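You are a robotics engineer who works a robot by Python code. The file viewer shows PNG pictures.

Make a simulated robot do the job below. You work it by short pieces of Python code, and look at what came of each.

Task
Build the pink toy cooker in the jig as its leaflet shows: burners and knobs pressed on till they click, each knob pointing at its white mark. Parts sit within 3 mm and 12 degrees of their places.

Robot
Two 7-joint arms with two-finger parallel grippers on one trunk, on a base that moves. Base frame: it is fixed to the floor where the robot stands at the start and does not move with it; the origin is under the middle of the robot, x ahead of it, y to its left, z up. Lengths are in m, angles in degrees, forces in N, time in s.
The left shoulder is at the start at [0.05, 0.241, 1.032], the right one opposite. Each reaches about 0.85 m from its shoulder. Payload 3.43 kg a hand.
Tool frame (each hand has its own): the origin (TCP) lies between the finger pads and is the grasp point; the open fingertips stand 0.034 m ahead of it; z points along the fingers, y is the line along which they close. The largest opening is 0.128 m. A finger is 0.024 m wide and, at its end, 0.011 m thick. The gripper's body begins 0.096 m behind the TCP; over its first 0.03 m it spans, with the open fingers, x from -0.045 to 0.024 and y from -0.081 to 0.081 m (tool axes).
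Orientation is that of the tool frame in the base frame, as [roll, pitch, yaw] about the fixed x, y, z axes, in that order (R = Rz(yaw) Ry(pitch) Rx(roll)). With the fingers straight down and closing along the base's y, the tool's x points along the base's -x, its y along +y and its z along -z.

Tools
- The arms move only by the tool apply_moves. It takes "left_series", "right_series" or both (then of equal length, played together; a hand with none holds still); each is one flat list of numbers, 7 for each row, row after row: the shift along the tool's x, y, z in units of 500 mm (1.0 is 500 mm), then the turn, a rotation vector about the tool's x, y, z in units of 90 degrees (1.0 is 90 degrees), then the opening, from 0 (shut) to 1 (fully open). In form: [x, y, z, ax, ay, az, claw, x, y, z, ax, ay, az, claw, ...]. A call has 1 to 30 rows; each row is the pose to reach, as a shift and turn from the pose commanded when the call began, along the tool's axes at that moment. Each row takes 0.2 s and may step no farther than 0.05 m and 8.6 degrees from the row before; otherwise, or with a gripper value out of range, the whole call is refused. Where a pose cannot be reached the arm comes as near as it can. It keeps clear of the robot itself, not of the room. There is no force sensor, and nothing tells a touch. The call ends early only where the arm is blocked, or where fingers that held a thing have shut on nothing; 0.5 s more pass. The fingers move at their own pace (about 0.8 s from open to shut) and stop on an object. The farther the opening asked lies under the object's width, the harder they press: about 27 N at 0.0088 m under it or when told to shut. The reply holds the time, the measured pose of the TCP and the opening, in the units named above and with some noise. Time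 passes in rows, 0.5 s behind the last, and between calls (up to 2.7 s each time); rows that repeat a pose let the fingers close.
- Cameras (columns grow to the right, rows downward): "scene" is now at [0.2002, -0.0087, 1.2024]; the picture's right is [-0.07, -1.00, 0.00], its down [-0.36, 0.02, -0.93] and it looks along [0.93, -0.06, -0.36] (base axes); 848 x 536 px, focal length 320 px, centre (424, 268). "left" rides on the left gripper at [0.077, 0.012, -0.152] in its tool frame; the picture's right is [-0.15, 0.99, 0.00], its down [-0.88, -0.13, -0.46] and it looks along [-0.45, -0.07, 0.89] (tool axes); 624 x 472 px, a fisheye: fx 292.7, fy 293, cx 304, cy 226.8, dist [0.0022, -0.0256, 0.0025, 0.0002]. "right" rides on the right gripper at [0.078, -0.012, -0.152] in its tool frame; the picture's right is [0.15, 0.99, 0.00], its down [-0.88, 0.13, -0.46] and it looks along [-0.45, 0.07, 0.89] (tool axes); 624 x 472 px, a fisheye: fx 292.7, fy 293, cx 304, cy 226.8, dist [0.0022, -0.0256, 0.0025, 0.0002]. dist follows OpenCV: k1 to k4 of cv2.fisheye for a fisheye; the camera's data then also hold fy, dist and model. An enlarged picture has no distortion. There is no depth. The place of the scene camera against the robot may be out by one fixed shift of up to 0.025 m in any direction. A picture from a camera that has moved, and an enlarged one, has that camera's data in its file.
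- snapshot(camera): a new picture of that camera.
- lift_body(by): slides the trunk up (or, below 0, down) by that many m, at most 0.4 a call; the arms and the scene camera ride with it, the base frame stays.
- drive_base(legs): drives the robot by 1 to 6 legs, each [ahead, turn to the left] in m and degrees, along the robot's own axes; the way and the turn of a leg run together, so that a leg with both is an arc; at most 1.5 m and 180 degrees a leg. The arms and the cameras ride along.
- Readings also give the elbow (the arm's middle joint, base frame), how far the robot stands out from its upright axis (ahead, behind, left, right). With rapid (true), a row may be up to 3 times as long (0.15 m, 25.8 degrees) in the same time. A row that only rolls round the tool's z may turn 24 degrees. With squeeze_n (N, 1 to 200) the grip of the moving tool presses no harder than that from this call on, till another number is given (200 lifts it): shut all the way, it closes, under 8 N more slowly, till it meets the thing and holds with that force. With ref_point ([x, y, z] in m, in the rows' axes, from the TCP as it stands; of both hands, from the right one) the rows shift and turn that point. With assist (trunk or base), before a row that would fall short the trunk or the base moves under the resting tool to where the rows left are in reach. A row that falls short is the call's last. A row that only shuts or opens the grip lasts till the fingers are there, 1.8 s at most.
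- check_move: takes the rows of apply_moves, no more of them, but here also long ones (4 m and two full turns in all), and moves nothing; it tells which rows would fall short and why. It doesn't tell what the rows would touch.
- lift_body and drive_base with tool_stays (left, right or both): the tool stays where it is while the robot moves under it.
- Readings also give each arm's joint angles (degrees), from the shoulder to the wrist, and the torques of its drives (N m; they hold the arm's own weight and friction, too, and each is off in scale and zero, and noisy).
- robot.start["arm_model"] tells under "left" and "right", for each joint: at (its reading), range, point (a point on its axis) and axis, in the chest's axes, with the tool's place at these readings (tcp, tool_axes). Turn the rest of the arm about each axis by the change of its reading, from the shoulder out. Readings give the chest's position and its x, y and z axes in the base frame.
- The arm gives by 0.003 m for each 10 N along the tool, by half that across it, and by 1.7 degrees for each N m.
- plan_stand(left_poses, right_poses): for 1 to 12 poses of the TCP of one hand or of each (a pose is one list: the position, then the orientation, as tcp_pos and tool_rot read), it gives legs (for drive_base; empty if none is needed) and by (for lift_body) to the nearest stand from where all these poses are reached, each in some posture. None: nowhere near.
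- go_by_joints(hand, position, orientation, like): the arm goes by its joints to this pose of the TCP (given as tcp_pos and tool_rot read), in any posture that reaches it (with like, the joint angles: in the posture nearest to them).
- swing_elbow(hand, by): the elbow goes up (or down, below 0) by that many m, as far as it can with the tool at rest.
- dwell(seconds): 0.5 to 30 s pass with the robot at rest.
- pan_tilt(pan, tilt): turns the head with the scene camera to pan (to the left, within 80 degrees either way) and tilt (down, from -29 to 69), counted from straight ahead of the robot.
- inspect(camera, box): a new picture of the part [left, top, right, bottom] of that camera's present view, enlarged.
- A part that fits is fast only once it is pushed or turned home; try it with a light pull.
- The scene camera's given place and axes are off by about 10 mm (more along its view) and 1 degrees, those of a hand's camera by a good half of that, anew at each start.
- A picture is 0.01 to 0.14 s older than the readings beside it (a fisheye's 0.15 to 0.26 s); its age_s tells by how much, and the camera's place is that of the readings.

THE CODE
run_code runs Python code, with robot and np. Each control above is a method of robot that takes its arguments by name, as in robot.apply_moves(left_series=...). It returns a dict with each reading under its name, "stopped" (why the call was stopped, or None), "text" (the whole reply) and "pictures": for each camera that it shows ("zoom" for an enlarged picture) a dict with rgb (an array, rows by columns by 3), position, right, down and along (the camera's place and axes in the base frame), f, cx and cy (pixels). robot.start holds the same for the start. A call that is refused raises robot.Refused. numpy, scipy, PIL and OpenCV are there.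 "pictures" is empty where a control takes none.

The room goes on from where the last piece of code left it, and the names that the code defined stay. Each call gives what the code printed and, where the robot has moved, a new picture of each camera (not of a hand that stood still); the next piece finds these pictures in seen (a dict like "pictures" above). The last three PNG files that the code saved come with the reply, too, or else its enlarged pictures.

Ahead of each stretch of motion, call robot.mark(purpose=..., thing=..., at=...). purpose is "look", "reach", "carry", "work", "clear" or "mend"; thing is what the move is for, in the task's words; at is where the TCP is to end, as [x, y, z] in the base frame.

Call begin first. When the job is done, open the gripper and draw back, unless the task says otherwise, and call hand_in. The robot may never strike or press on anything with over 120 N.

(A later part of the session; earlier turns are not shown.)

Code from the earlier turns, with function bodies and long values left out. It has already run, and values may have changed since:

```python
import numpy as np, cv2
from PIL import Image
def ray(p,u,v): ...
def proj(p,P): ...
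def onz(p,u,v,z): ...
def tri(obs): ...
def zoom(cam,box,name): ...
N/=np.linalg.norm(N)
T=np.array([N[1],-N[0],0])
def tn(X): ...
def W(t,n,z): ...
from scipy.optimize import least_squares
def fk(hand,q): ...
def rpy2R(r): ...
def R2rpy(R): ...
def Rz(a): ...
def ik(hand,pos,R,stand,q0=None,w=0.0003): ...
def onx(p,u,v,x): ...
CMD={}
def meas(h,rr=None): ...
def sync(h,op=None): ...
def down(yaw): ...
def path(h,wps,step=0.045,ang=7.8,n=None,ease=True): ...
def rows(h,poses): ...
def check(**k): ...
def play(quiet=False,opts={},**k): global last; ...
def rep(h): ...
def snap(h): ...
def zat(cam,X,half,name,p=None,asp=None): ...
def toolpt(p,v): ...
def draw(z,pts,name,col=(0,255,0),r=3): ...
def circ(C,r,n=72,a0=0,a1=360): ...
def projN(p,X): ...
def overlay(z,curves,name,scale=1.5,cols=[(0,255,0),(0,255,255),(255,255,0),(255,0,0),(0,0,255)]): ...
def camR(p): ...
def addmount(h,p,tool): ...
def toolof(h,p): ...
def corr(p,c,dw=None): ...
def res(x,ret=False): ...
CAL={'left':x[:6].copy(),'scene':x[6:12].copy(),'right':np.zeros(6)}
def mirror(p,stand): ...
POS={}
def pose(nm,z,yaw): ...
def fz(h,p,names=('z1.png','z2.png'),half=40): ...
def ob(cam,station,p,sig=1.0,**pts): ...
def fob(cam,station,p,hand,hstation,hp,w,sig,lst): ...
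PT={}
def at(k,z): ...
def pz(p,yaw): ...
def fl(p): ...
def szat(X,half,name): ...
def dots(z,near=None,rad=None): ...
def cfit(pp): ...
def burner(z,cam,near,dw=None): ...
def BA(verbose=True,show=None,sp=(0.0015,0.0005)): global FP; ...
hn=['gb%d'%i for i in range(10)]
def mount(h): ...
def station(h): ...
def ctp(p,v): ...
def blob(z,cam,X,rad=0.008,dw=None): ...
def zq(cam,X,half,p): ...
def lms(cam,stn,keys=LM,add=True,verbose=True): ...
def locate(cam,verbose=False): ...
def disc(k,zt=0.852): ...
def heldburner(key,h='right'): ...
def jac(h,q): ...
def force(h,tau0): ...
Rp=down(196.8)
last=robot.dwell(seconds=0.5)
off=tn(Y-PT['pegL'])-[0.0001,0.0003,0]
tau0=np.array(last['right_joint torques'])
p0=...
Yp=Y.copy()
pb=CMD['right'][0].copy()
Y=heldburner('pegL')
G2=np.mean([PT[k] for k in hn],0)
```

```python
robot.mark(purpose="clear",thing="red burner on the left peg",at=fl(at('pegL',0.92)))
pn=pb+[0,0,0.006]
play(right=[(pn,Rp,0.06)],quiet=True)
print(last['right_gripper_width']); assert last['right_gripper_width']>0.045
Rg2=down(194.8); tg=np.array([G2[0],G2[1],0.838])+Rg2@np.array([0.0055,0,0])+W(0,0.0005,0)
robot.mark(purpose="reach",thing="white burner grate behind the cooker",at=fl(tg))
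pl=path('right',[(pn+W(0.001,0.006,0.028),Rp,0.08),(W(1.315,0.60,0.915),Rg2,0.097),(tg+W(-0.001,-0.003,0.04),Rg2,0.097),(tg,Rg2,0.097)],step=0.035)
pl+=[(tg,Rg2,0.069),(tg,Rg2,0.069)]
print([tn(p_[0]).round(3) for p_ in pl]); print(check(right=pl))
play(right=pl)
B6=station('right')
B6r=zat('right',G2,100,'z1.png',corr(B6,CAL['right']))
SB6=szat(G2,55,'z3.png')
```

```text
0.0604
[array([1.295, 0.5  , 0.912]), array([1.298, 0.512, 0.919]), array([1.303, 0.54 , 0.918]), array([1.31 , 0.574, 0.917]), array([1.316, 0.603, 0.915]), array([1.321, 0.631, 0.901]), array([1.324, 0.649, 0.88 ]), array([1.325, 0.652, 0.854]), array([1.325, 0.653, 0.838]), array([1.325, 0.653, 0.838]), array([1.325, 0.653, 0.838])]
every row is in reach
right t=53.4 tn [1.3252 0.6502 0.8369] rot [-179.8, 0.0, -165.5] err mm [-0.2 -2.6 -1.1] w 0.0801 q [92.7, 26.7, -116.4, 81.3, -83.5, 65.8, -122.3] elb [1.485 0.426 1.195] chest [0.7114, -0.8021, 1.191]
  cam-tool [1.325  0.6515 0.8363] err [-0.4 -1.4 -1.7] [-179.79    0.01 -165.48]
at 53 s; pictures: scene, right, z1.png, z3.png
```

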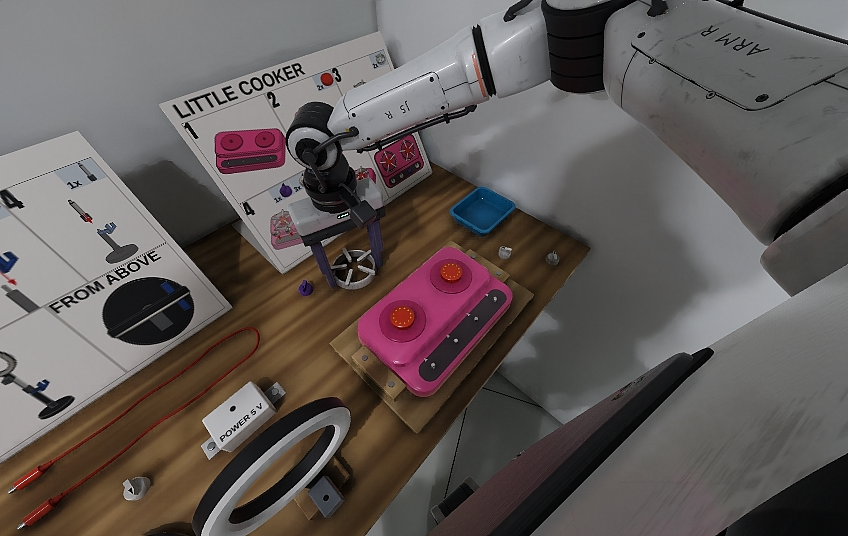

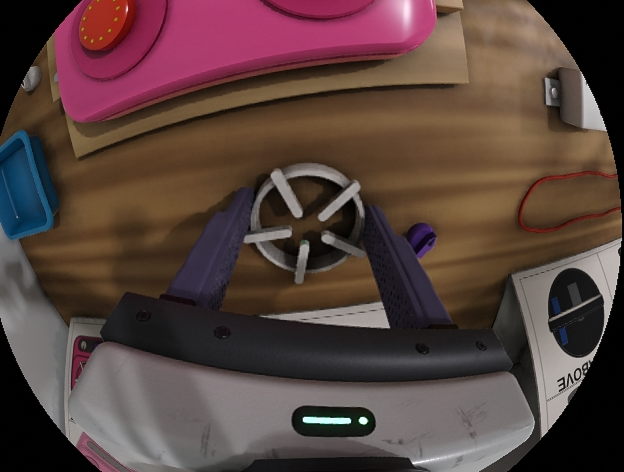

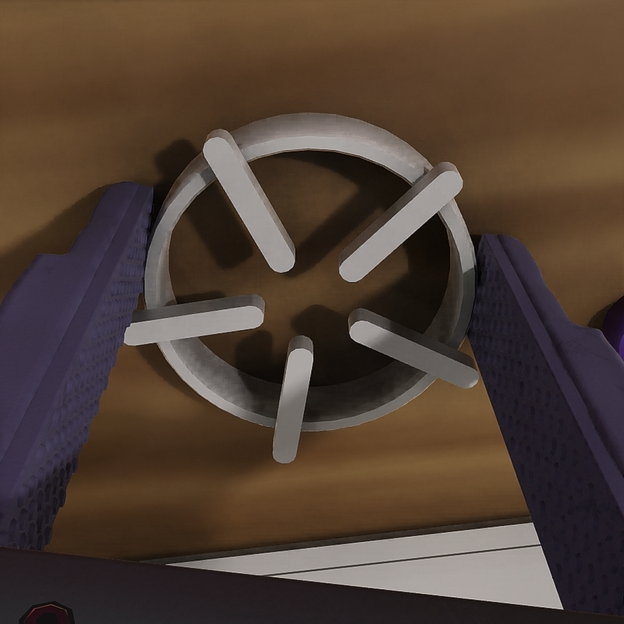

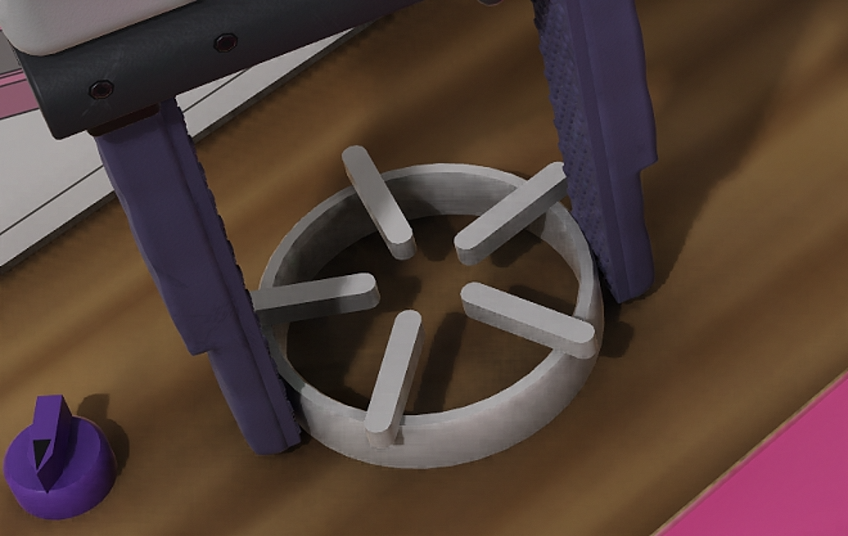

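```python
def gmodel(g):
    a=g[3]+np.radians([144,72,0,-72,-144]); return np.vstack([g[:3]+np.c_[np.cos(a),np.sin(a),0*a]*r_ for r_ in (0.0431,0.0139)])
def gfit(views,g0):
    def f(g): return np.concatenate([(projN(z,gmodel(g)[[i for i,u in enumerate(uv) if u is not None]])-np.array([u for u in uv if u is not None])).ravel() for z,uv in views])
    so=least_squares(f,g0,x_scale=0.001,loss='soft_l1'); print('  grate',tn(so.x[:3]),'yaw %.1f rms %.2f'%(np.degrees(so.x[3]),np.sqrt(np.mean(so.fun**2)))); return so.x
uvR=[(450,182),(467,379),(284,453),(135,335),(216,149),(351,270),(361,332),(299,358),(252,317),(283,260)]
zc=corr(B6r,CAL['right']); g=gfit([(zc,uvR)],np.r_[G2,np.radians(14.8)])
gfit([(corr(SB6,CAL['scene'],locate('scene')),[(379,419),None,(354,155),None,(582,333),(408,322),(362,283),(400,235),(467,240),(473,293)])],g)
GIN={'right':(camR(zc).T@(g[:3]-zc['position']),camR(zc).T@Rz(np.degrees(g[3])))}
gin=B6['ctool'][1].T@(g[:3]-B6['ctool'][0]); dy=R2rpy(B6['ctool'][1])[2]%360-np.degrees(g[3]); print('in tool',gin,dy)
# purple knob from this scene view
SKP=szat(W(1.236,0.686,0.81),35,'z2.png'); SKP=corr(SKP,CAL['scene'],locate('scene'))
Rq=down(31.9+dy+0.2)
hv=at('pegR',0.897)-Rq@np.array([gin[0],gin[1],0])
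robot.mark(purpose="carry",thing="white burner grate, onto the right burner",at=fl(hv-[0,0,0.009]))
pl=path('right',[(CMD['right'][0]+W(0.002,-0.002,0.05),Rg2),(W(1.365,0.585,0.928),down(203)),(hv+W(-0.002,0.003,0.022),Rq),(hv+[0,0,0.002],Rq)],step=0.04)+[(hv,Rq,0.069)]
print([tn(p_[0]).round(3) for p_ in pl]);print(len(pl),check(right=pl))
play(right=pl)
def heldgrate(h,key,scene=True):
    p=station(h); dr=locate(h); pc=corr(p,CAL[h],dr); Rc=camR(pc)
    top=pc['position']+Rc@GIN[h][0]; Rgr=Rc@GIN[h][1]; bot=top-Rgr[:,2]*0.0228
    print('grate top',tn(top),'bottom off peg mm',(tn(bot-at(key,0.849))*1000).round(2),'rpy',R2rpy(Rgr).round(2))
    gm=top+gmodel(np.zeros(4))@Rgr.T
    cv_=[circ(at(key,0.849),0.0355,90),bot+circ([0,0,0],0.0363,90)@Rgr.T,gm,bot+circ([0,0,0],0.0402,90)@Rgr.T]
    zr=zat(h,top-[0,0,0.012],80,'z1.png',pc); overlay(corr(zr,CAL[h],dr),cv_,'z1.png',1.4)
    if scene:
        ds=locate('scene'); zs=szat(top-[0,0,0.012],62,'z3.png'); overlay(corr(zs,CAL['scene'],ds),cv_,'z3.png',1.3)
    return bot
Y=heldgrate('right','pegR')
```

```text
grate [1.3269 0.6563 0.8217] yaw 14.7 rms 1.32
  locate scene ['mc1', 'mc2', 'mc3', 'mc4', 'cRf', 'cRb'] [ 0.5  0.5 -0.7  0.4 -0.  -0.3] [0.2 0.2 0.2 0.5 0.3 0.7]
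  grate [1.3268 0.6581 0.819 ] yaw 14.9 rms 1.08
in tool [-0.0051 -0.0004  0.0146] 179.84501953990025
  locate scene ['mc1', 'mc2', 'mc3', 'mc4', 'cRf', 'cRb'] [ 0.5  0.5 -0.7  0.4 -0.  -0.3] [0.2 0.2 0.3 0.5 0.3 0.7]
[array([1.326, 0.652, 0.863]), array([1.328, 0.649, 0.893]), array([1.343, 0.625, 0.916]), array([1.362, 0.59 , 0.928]), array([1.38 , 0.554, 0.927]), array([1.398, 0.516, 0.924]), array([1.408, 0.494, 0.918]), array([1.41 , 0.492, 0.899]), array([1.41 , 0.492, 0.897])]
9 every row is in reach
right t=55.7 tn [1.4084 0.4906 0.899 ] rot [-180.0, 0.1, -148.2] err mm [-1.3 -1.2  2. ] w 0.0801 q [107.8, 61.4, -122.1, 121.0, -91.2, 71.6, -134.8] elb [1.598 0.274 1.228] chest [0.7117, -0.8028, 1.1904]
  cam-tool [1.4092 0.4922 0.8981] err [-0.5  0.4  1.1] [ 179.92    0.07 -148.12]
  locate right ['mc1', 'mc3', 'mc4', 'cLf', 'cLb', 'cRf', 'cRb'] [-0.8  0.7  0.7 -1.   1.  -0.4] [0.5 0.3 0.2 0.3 0.6 0.5 0.4]
grate top [1.4081 0.4969 0.883 ] bottom off peg mm [-2.04 -0.04 11.16] rpy [ 0.27 -0.   32.07]
  locate scene ['mc1', 'mc2', 'mc3', 'mc4', 'cLf', 'cLb', 'cRf'] [ 0.1  0.4  0.1  0.2  0.1 -0.2] [0.6 0.5 0.4 0.4 0.3 0.4 0.5]
at 56 s; pictures: scene, right, z2.png, z1.png, z3.png
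```

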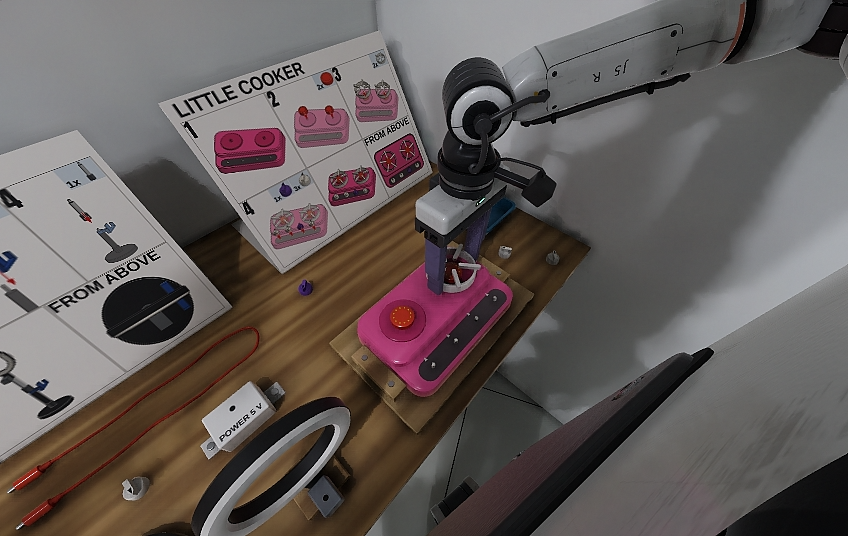

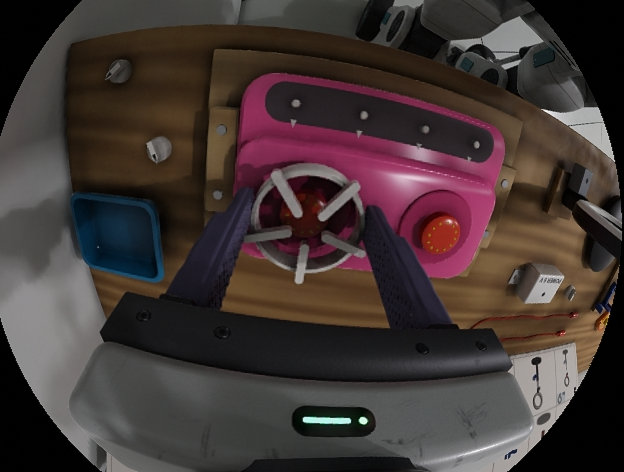

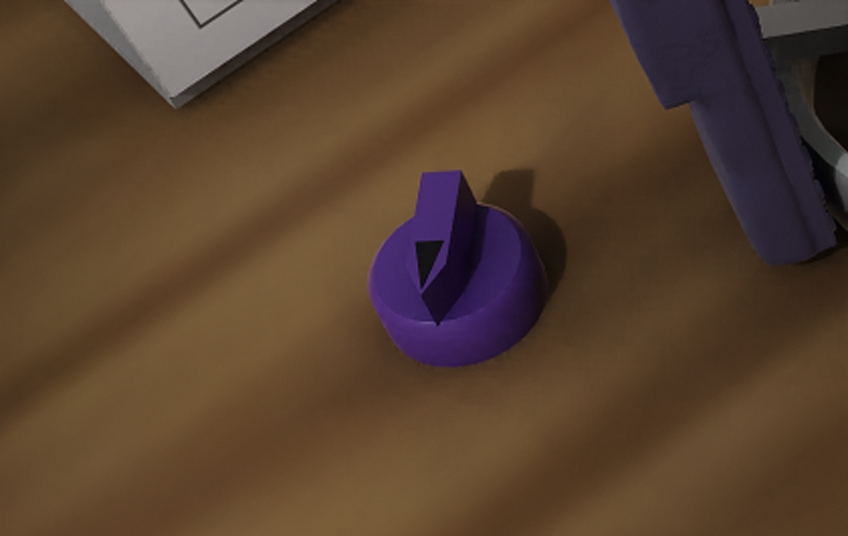

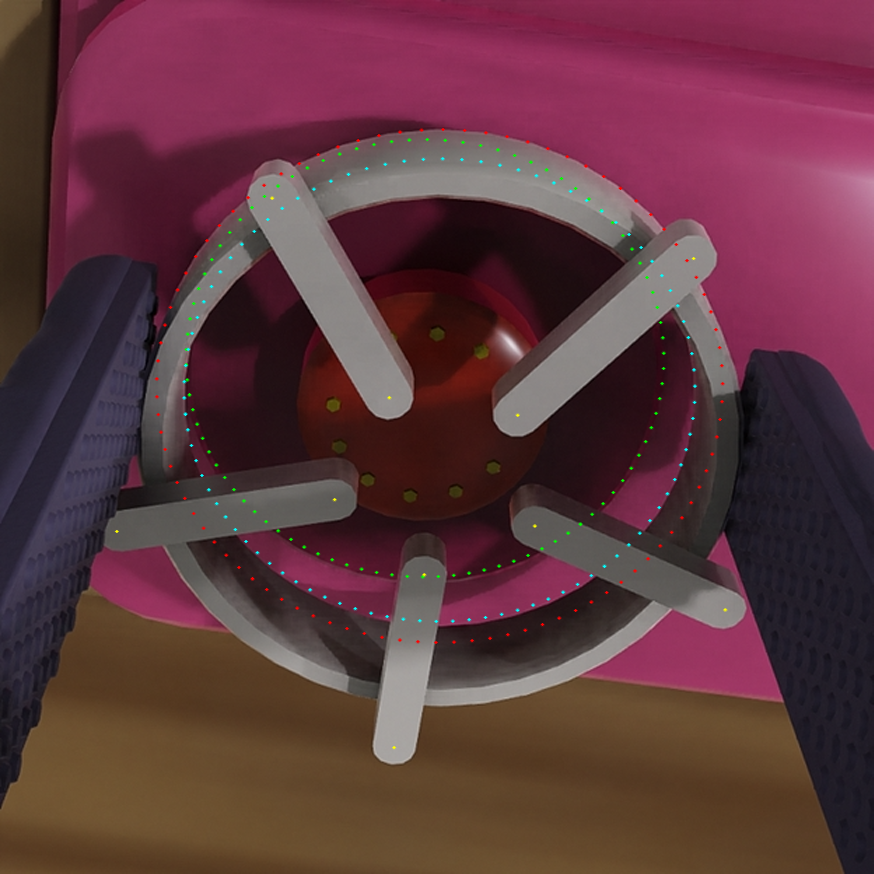

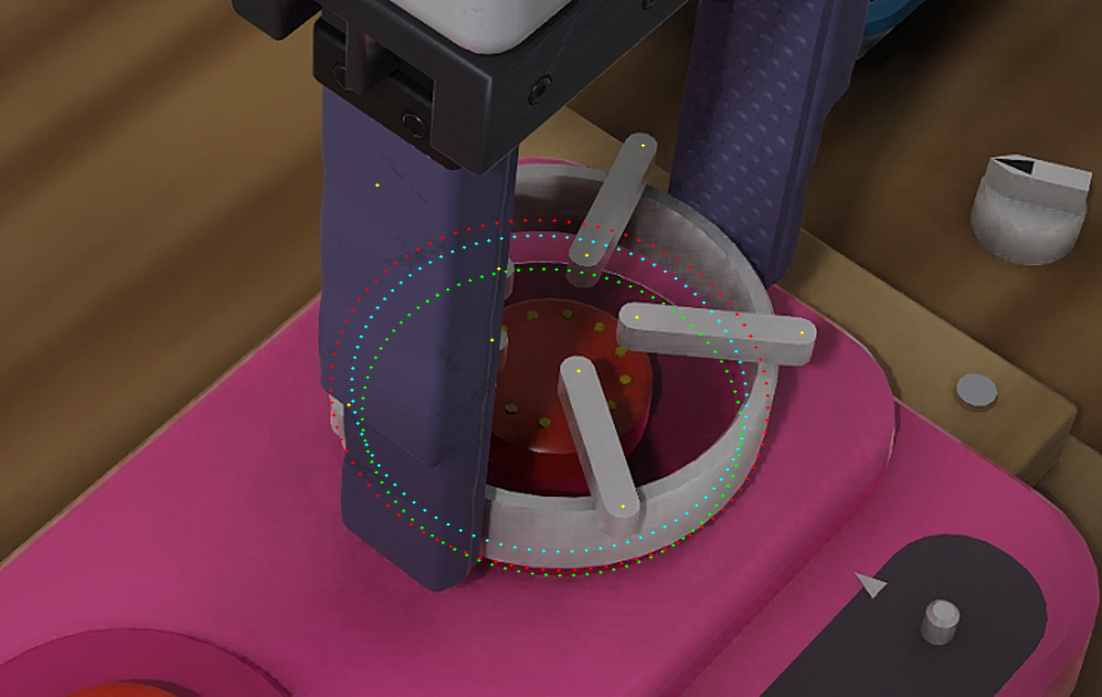

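```python
B7=station('right'); d7=locate('right')
B7k2=corr(zat('right',PT['k2t']-N*0.01,35,'z2.png',corr(B7,CAL['right'])),CAL['right'],d7)
B7k3=corr(zat('right',PT['k3t']-N*0.01-T*0.01,35,'z2.png',corr(B7,CAL['right'])),CAL['right'],d7)
tau0=np.array(last['right_joint torques'])
p0=CMD['right'][0]+W(0.0018,0,0)
robot.mark(purpose="work",thing="white burner grate, pressed on round the right burner",at=fl(p0-[0,0,0.011]))
play(right=[(p0-[0,0,d],Rq,0.069) for d in (0.003,0.0065,0.010,0.0135,0.017)])
force('right',tau0)
Y=heldgrate('right','pegR')
```

```text
cam-tool [1.4092 0.4922 0.8981] err [-0.5  0.4  1.1] [ 179.92    0.07 -148.12]
  locate right ['mc1', 'mc3', 'mc4', 'cLf', 'cLb', 'cRf', 'cRb'] [-0.8  0.7  0.7 -1.   1.  -0.4] [0.5 0.3 0.2 0.3 0.6 0.5 0.4]
right t=56.8 tn [1.4118 0.4911 0.888 ] rot [-179.8, 0.1, -148.2] err mm [ 0.3 -0.7  8. ] w 0.0801 q [106.1, 61.2, -122.6, 120.3, -92.8, 70.3, -134.8] elb [1.597 0.278 1.225] chest [0.7113, -0.8027, 1.1916]
  dtau [-3.41 -0.39 -2.91  0.3  -0.35 -0.65  0.17] force by hand (t,n,z) [ -1.3   2.6 -13.6]
  cam-tool [1.4111 0.4917 0.8871] err [-0.4 -0.1  7.1] [-179.85    0.06 -148.11]
  locate right ['mc1', 'mc3', 'mc4', 'cLf', 'cRf', 'cRb'] [ 0.2  1.2 -1.4 -0.   0.6 -1.5] [0.6 0.3 0.5 0.5 0.3 1. ]
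grate top [1.411  0.497  0.8709] bottom off peg mm [ 0.93  0.05 -0.92] rpy [ 0.1   0.01 31.97]
  locate scene ['mc1', 'mc2', 'mc3', 'mc4', 'cLf', 'cLb', 'cRf'] [ 0.1  0.4  0.3  0.2 -0.  -0.3] [0.7 0.1 0.3 0.2 0.4 0.3 0.6]
at 57 s; pictures: scene, right, z2.png, z1.png, z3.png
```

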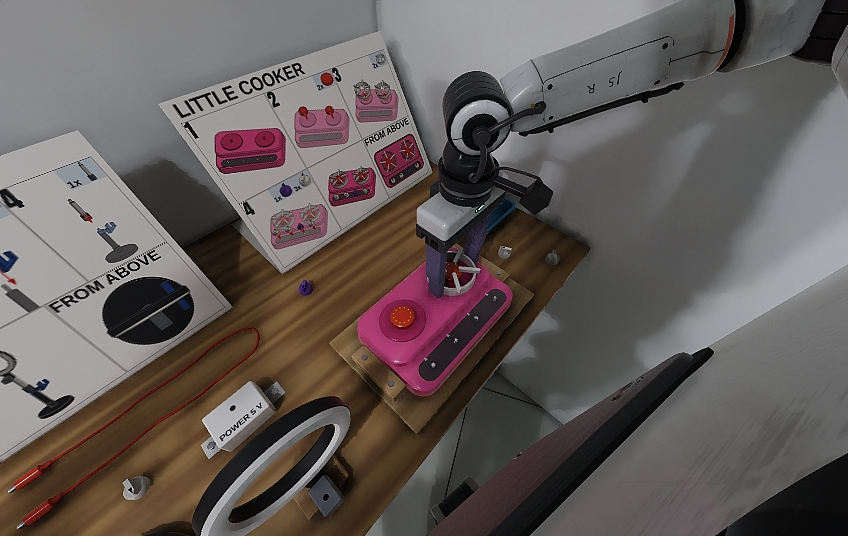

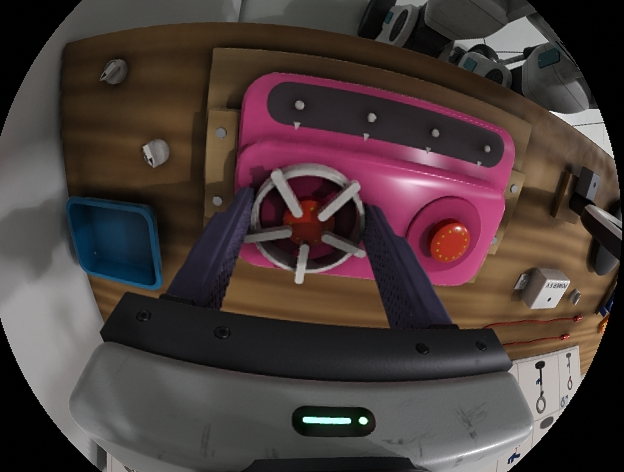

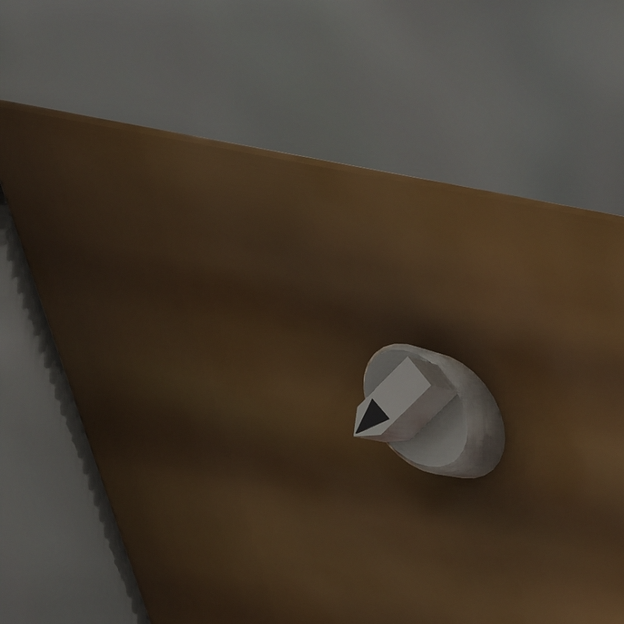

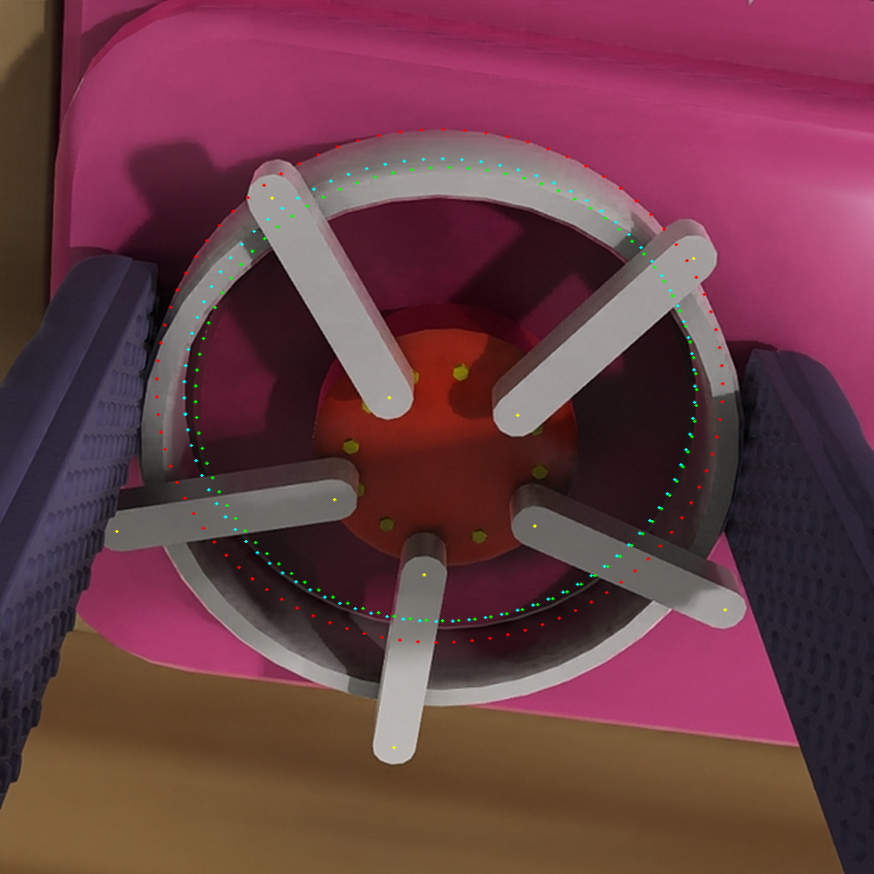

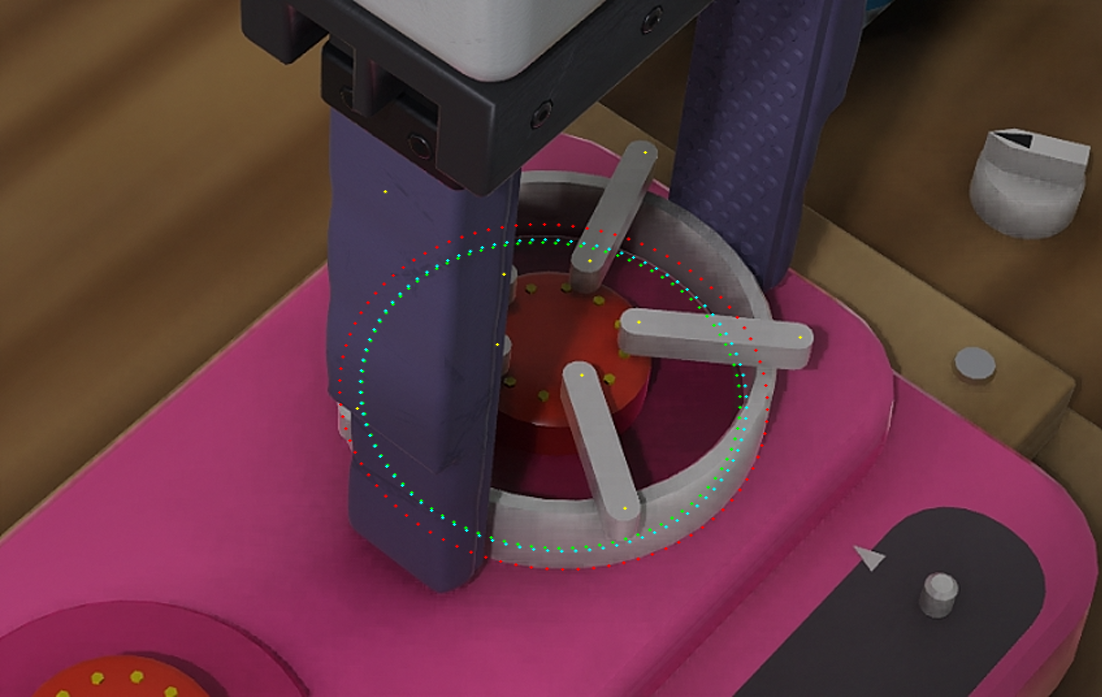

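```python
Yp=Y.copy(); pb=CMD['right'][0].copy()
robot.mark(purpose="work",thing="right burner grate, light pull to test the fit",at=fl(pb+[0,0,0.008]))
play(right=[(pb+[0,0,d],Rq,0.069) for d in (0.006,0.008)])
force('right',tau0)
Y=heldgrate('right','pegR'); print('moved',tn(Y-Yp)*1000)
Image.fromarray(B7k2['rgb']).save('z2.png')
```

```text
right t=57.6 tn [1.4114 0.4907 0.8897] rot [-179.9, 0.1, -148.2] err mm [-0.1 -1.   1.7] w 0.0801 q [106.3, 61.5, -122.3, 120.5, -92.4, 70.7, -135.0] elb [1.596 0.275 1.226] chest [0.7128, -0.8032, 1.1906]
  dtau [ 0.77  0.6  -0.02  0.15 -0.11  0.13  0.02] force by hand (t,n,z) [ 0.6 -0.3  1.1]
  cam-tool [1.4109 0.4913 0.8881] err [-0.6 -0.5  0.1] [ 179.95    0.08 -148.2 ]
  locate right ['mc1', 'mc3', 'mc4', 'cLf', 'cLb', 'cRf', 'cRb'] [-1.7  0.7  1.5  1.1  0.8 -2.2] [1.2 0.6 0.8 0.7 1.9 0.6 1. ]
grate top [1.4112 0.4975 0.8711] bottom off peg mm [ 1.1   0.61 -0.67] rpy [ 0.19  0.01 32.04]
  locate scene ['mc1', 'mc2', 'mc3', 'mc4', 'cLf', 'cLb', 'cRf'] [ 0.   0.4  0.3  0.2  0.  -0.3] [0.5 0.3 0.3 0.2 0.2 0.4 0.5]
moved [0.1727 0.5575 0.2435]
at 58 s; pictures: scene, z1.png, z3.png, z2.png
```

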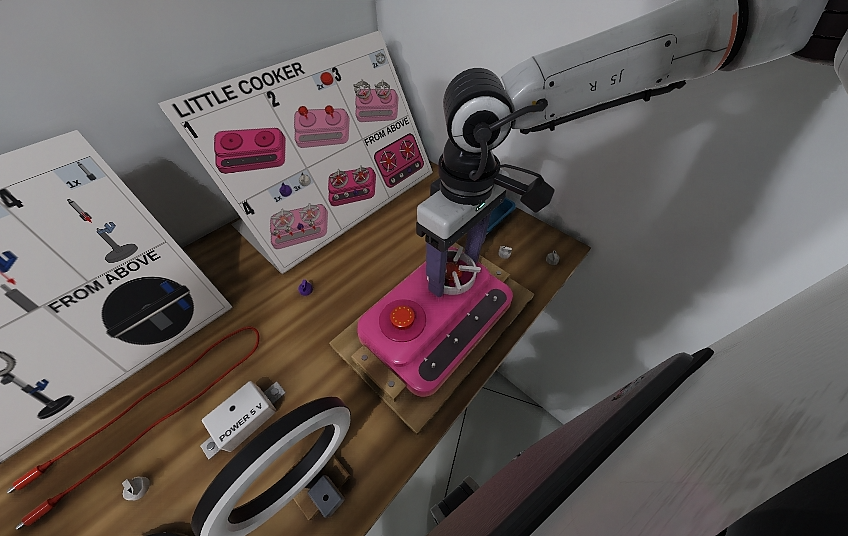

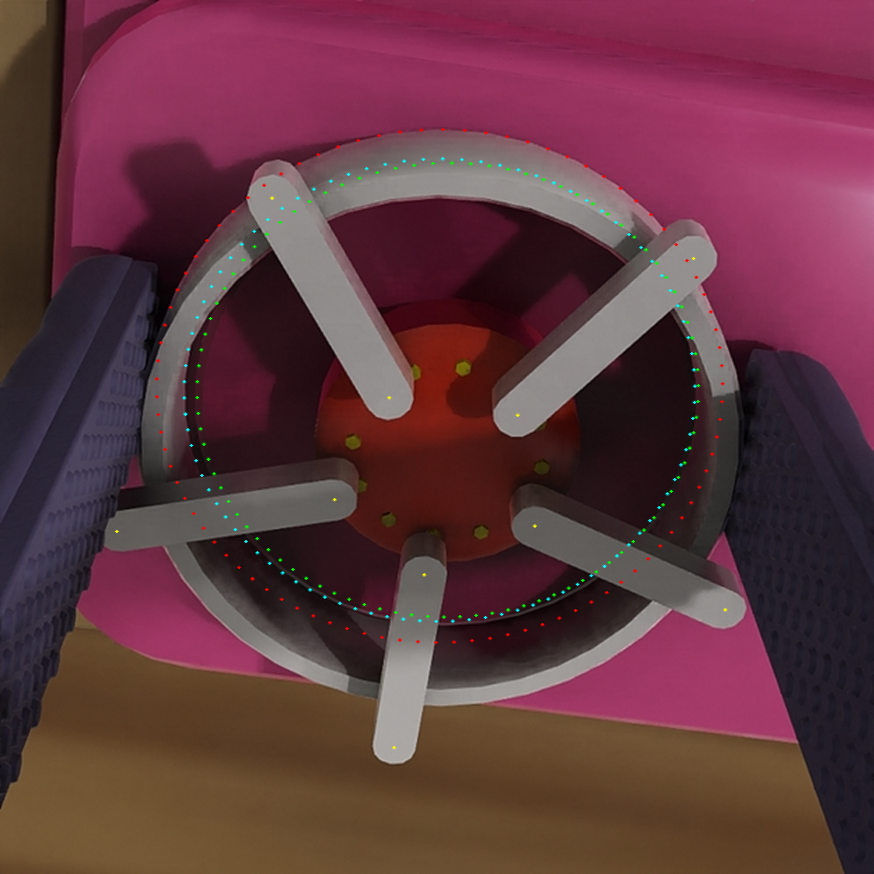

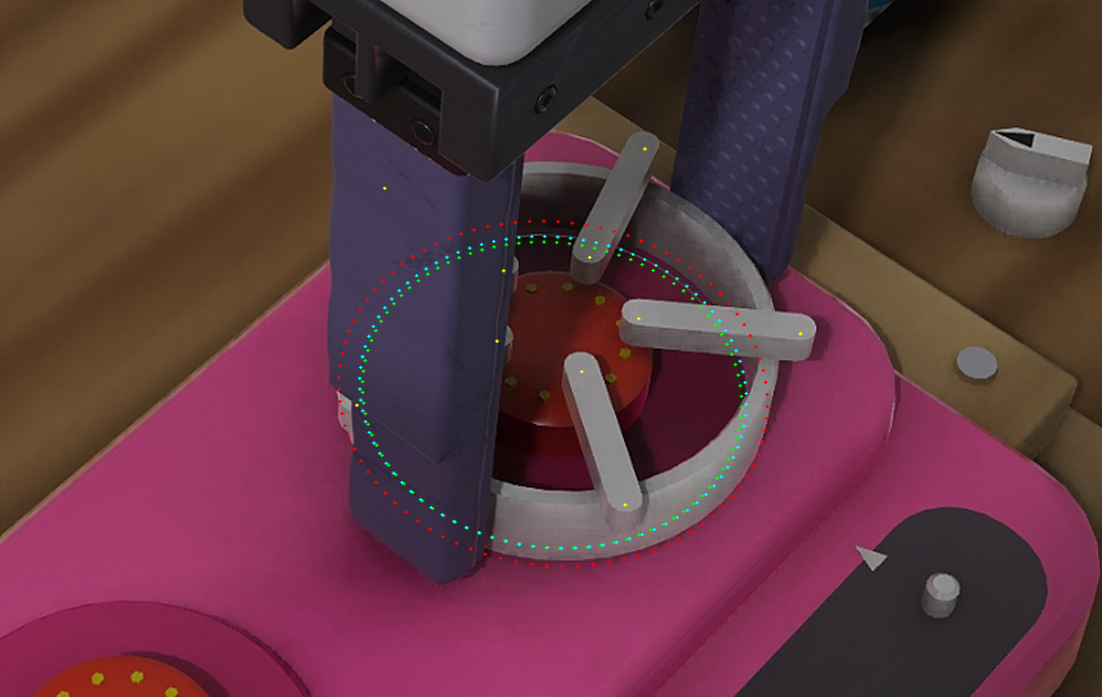

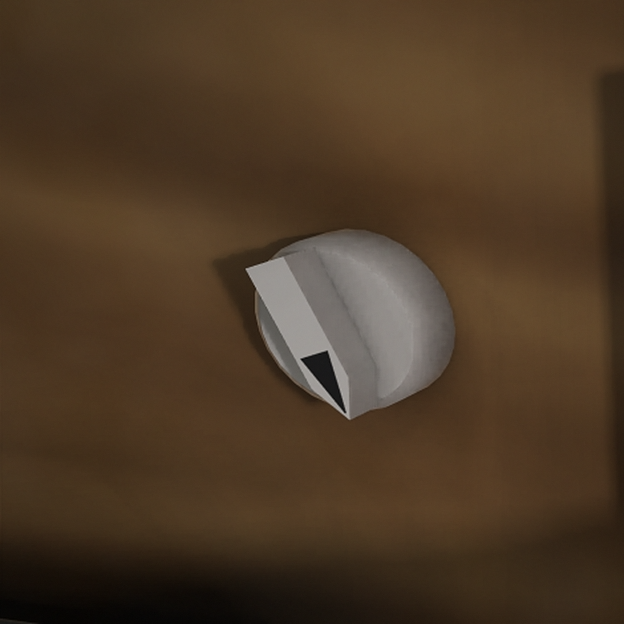

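```python
z=zoom('scene',[275,45,410,160],'z1.png')
z=zoom('scene',[250,160,385,255],'z2.png')
SK1=corr(szat(POS['wk1'],35,'z3.png'),CAL['scene'],locate('scene'))
```

```text
locate scene ['mc1', 'mc2', 'mc3', 'mc4', 'cLf', 'cLb', 'cRf'] [ 0.   0.4  0.3  0.2  0.  -0.3] [0.5 0.4 0.3 0.2 0.2 0.4 0.5]
at 58 s; pictures: z1.png, z2.png, z3.png
```

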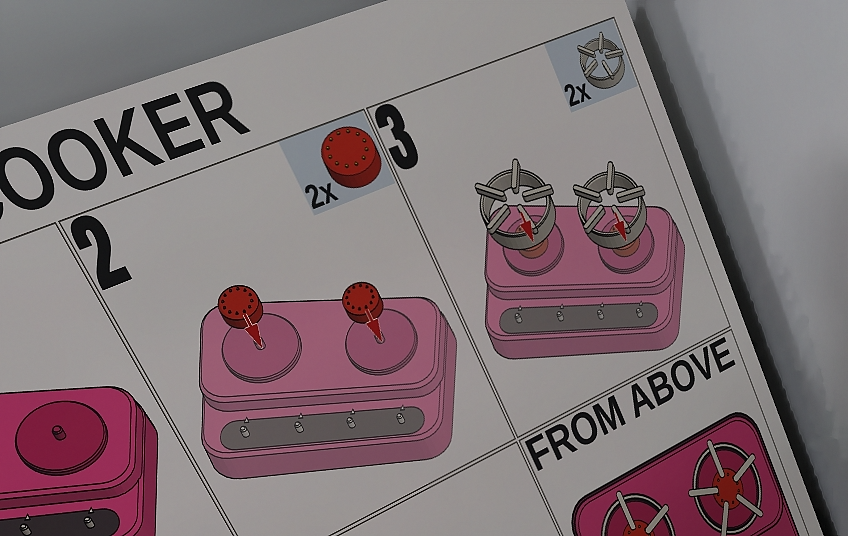

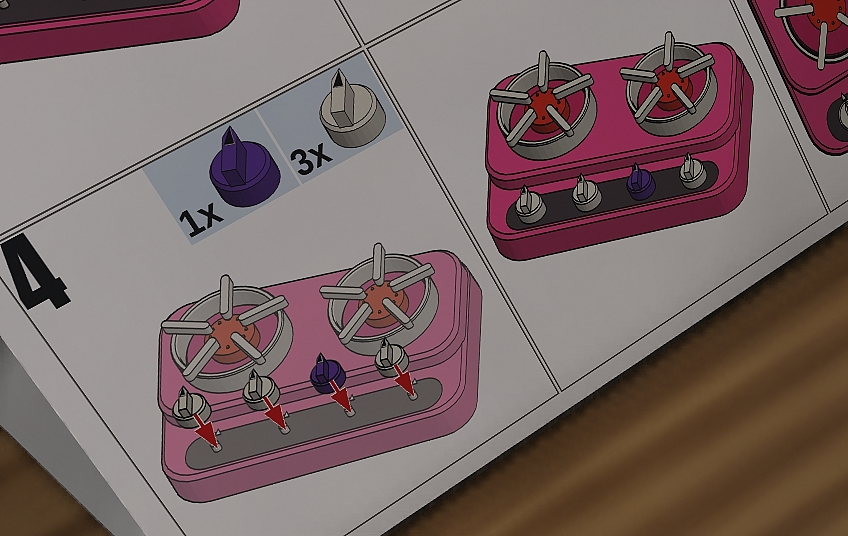

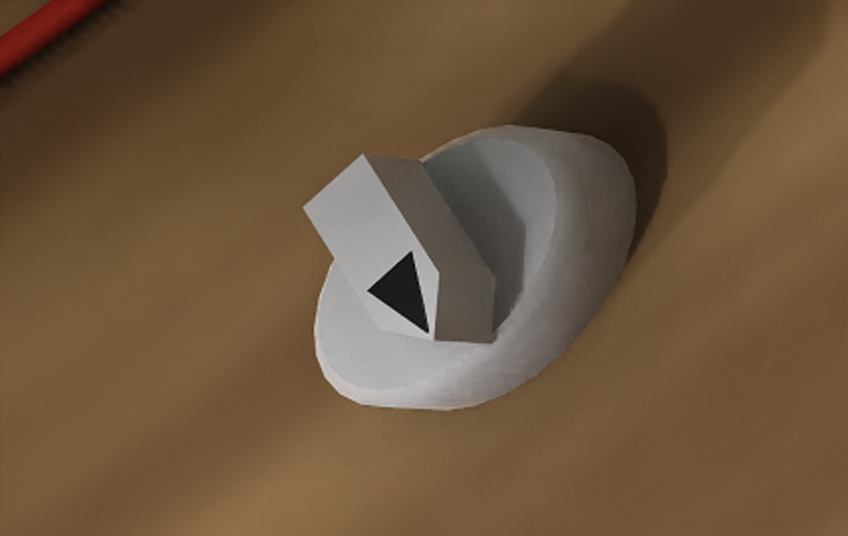

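```python
robot.mark(purpose="work",thing="right burner grate, set home centred",at=fl(pb+[0,0,0.006]))
pc_=pb+W(-0.0009,-0.0001,0)
play(right=[(pc_+[0,0,d],Rq,0.069) for d in (0.011,0.006,0.002,-0.002)])
force('right',tau0)
Y=heldgrate('right','pegR')
ZK=0.8174
def kframe(z,tip,a,b,zt=ZK):
    t_,a_,b_=[onz(z,*uv,zt) for uv in (tip,a,b)]; m=(a_+b_)/2; u=(t_-m)/np.linalg.norm(t_-m)
    print('  len %.4f width %.4f heading %.1f'%(np.linalg.norm(t_-m),np.linalg.norm(a_-b_),np.degrees(np.arctan2(u[1],u[0]))%360),'tip',tn(t_))
    return t_,u
t_,u=kframe(SK1,(435,340),(304,207),(364,154)); v=np.cross([0,0,1],u)
for uv in [(304,207),(364,154),(381,329),(438,271),(367,291),(412,252),(429,333)]:
    d=onz(SK1,*uv,ZK)-t_; print(uv,round(d@u*1000,2),round(d@v*1000,2))
def kcurves(C,u,R=None):
    v=np.cross([0,0,1],u); Rk=np.c_[u,v,[0,0,1]] if R is None else R
    top=np.array([[11.8,0,0],[6,3,0],[-10.2,3,0],[-10.2,-3,0],[6,-3,0]])/1000
    return [C+x_@Rk.T for x_ in (top,top-[0,0,0.0095],circ([0,0,-0.0195],0.012,48),circ([0,0,-0.0095],0.011,48))]
overlay(SK1,kcurves(t_-u*0.0118,u),'z2.png',1.2)
t2,u2=kframe(B7k2,(349.5,420),(245,269),(283,258)); overlay(B7k2,kcurves(t2-u2*0.0118,u2),'z3.png',1.6)
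```

```text
right t=58.6 tn [1.411  0.4911 0.8878] rot [-179.8, 0.4, -148.1] err mm [ 0.4 -0.5  9.8] w 0.0801 q [105.6, 61.3, -122.2, 120.5, -93.2, 70.3, -134.6] elb [1.597 0.276 1.224] chest [0.711, -0.8031, 1.1894]
  dtau [-5.8   0.49 -4.99 -0.06 -0.52 -0.91  0.05] force by hand (t,n,z) [ -1.4   3.9 -22.6]
  cam-tool [1.4096 0.4925 0.8863] err [-1.   0.8  8.3] [-179.85    0.42 -148.18]
  locate right ['mc3', 'mc4', 'cLf', 'cLb', 'cRf', 'cRb'] [-2.3  1.3  0.6 -0.2  0.1 -0.9] [0.7 0.7 1.  1.1 1.  0.8]
grate top [1.41   0.4972 0.8706] bottom off peg mm [-0.03  0.43 -1.22] rpy [-0.01 -0.28 32.01]
  locate scene ['mc1', 'mc2', 'mc3', 'mc4', 'cLf', 'cLb', 'cRf'] [ 0.1  0.3  0.2  0.2 -0.  -0.3] [0.4 0.1 0.2 0.3 0.2 0.3 0.5]
  len 0.0218 width 0.0057 heading 217.4 tip [0.9295 0.5808 0.8174]
(304, 207) -21.8 -2.83
(364, 154) -21.7 2.83
(381, 329) -5.16 -2.79
(438, 271) -5.61 2.79
(367, 291) -9.5 -2.21
(412, 252) -9.3 1.96
(429, 333) -1.06 -0.09
  len 0.0215 width 0.0056 heading 56.4 tip [1.5476 0.4844 0.8174]
at 59 s; pictures: scene, z1.png, z2.png, z3.png
```

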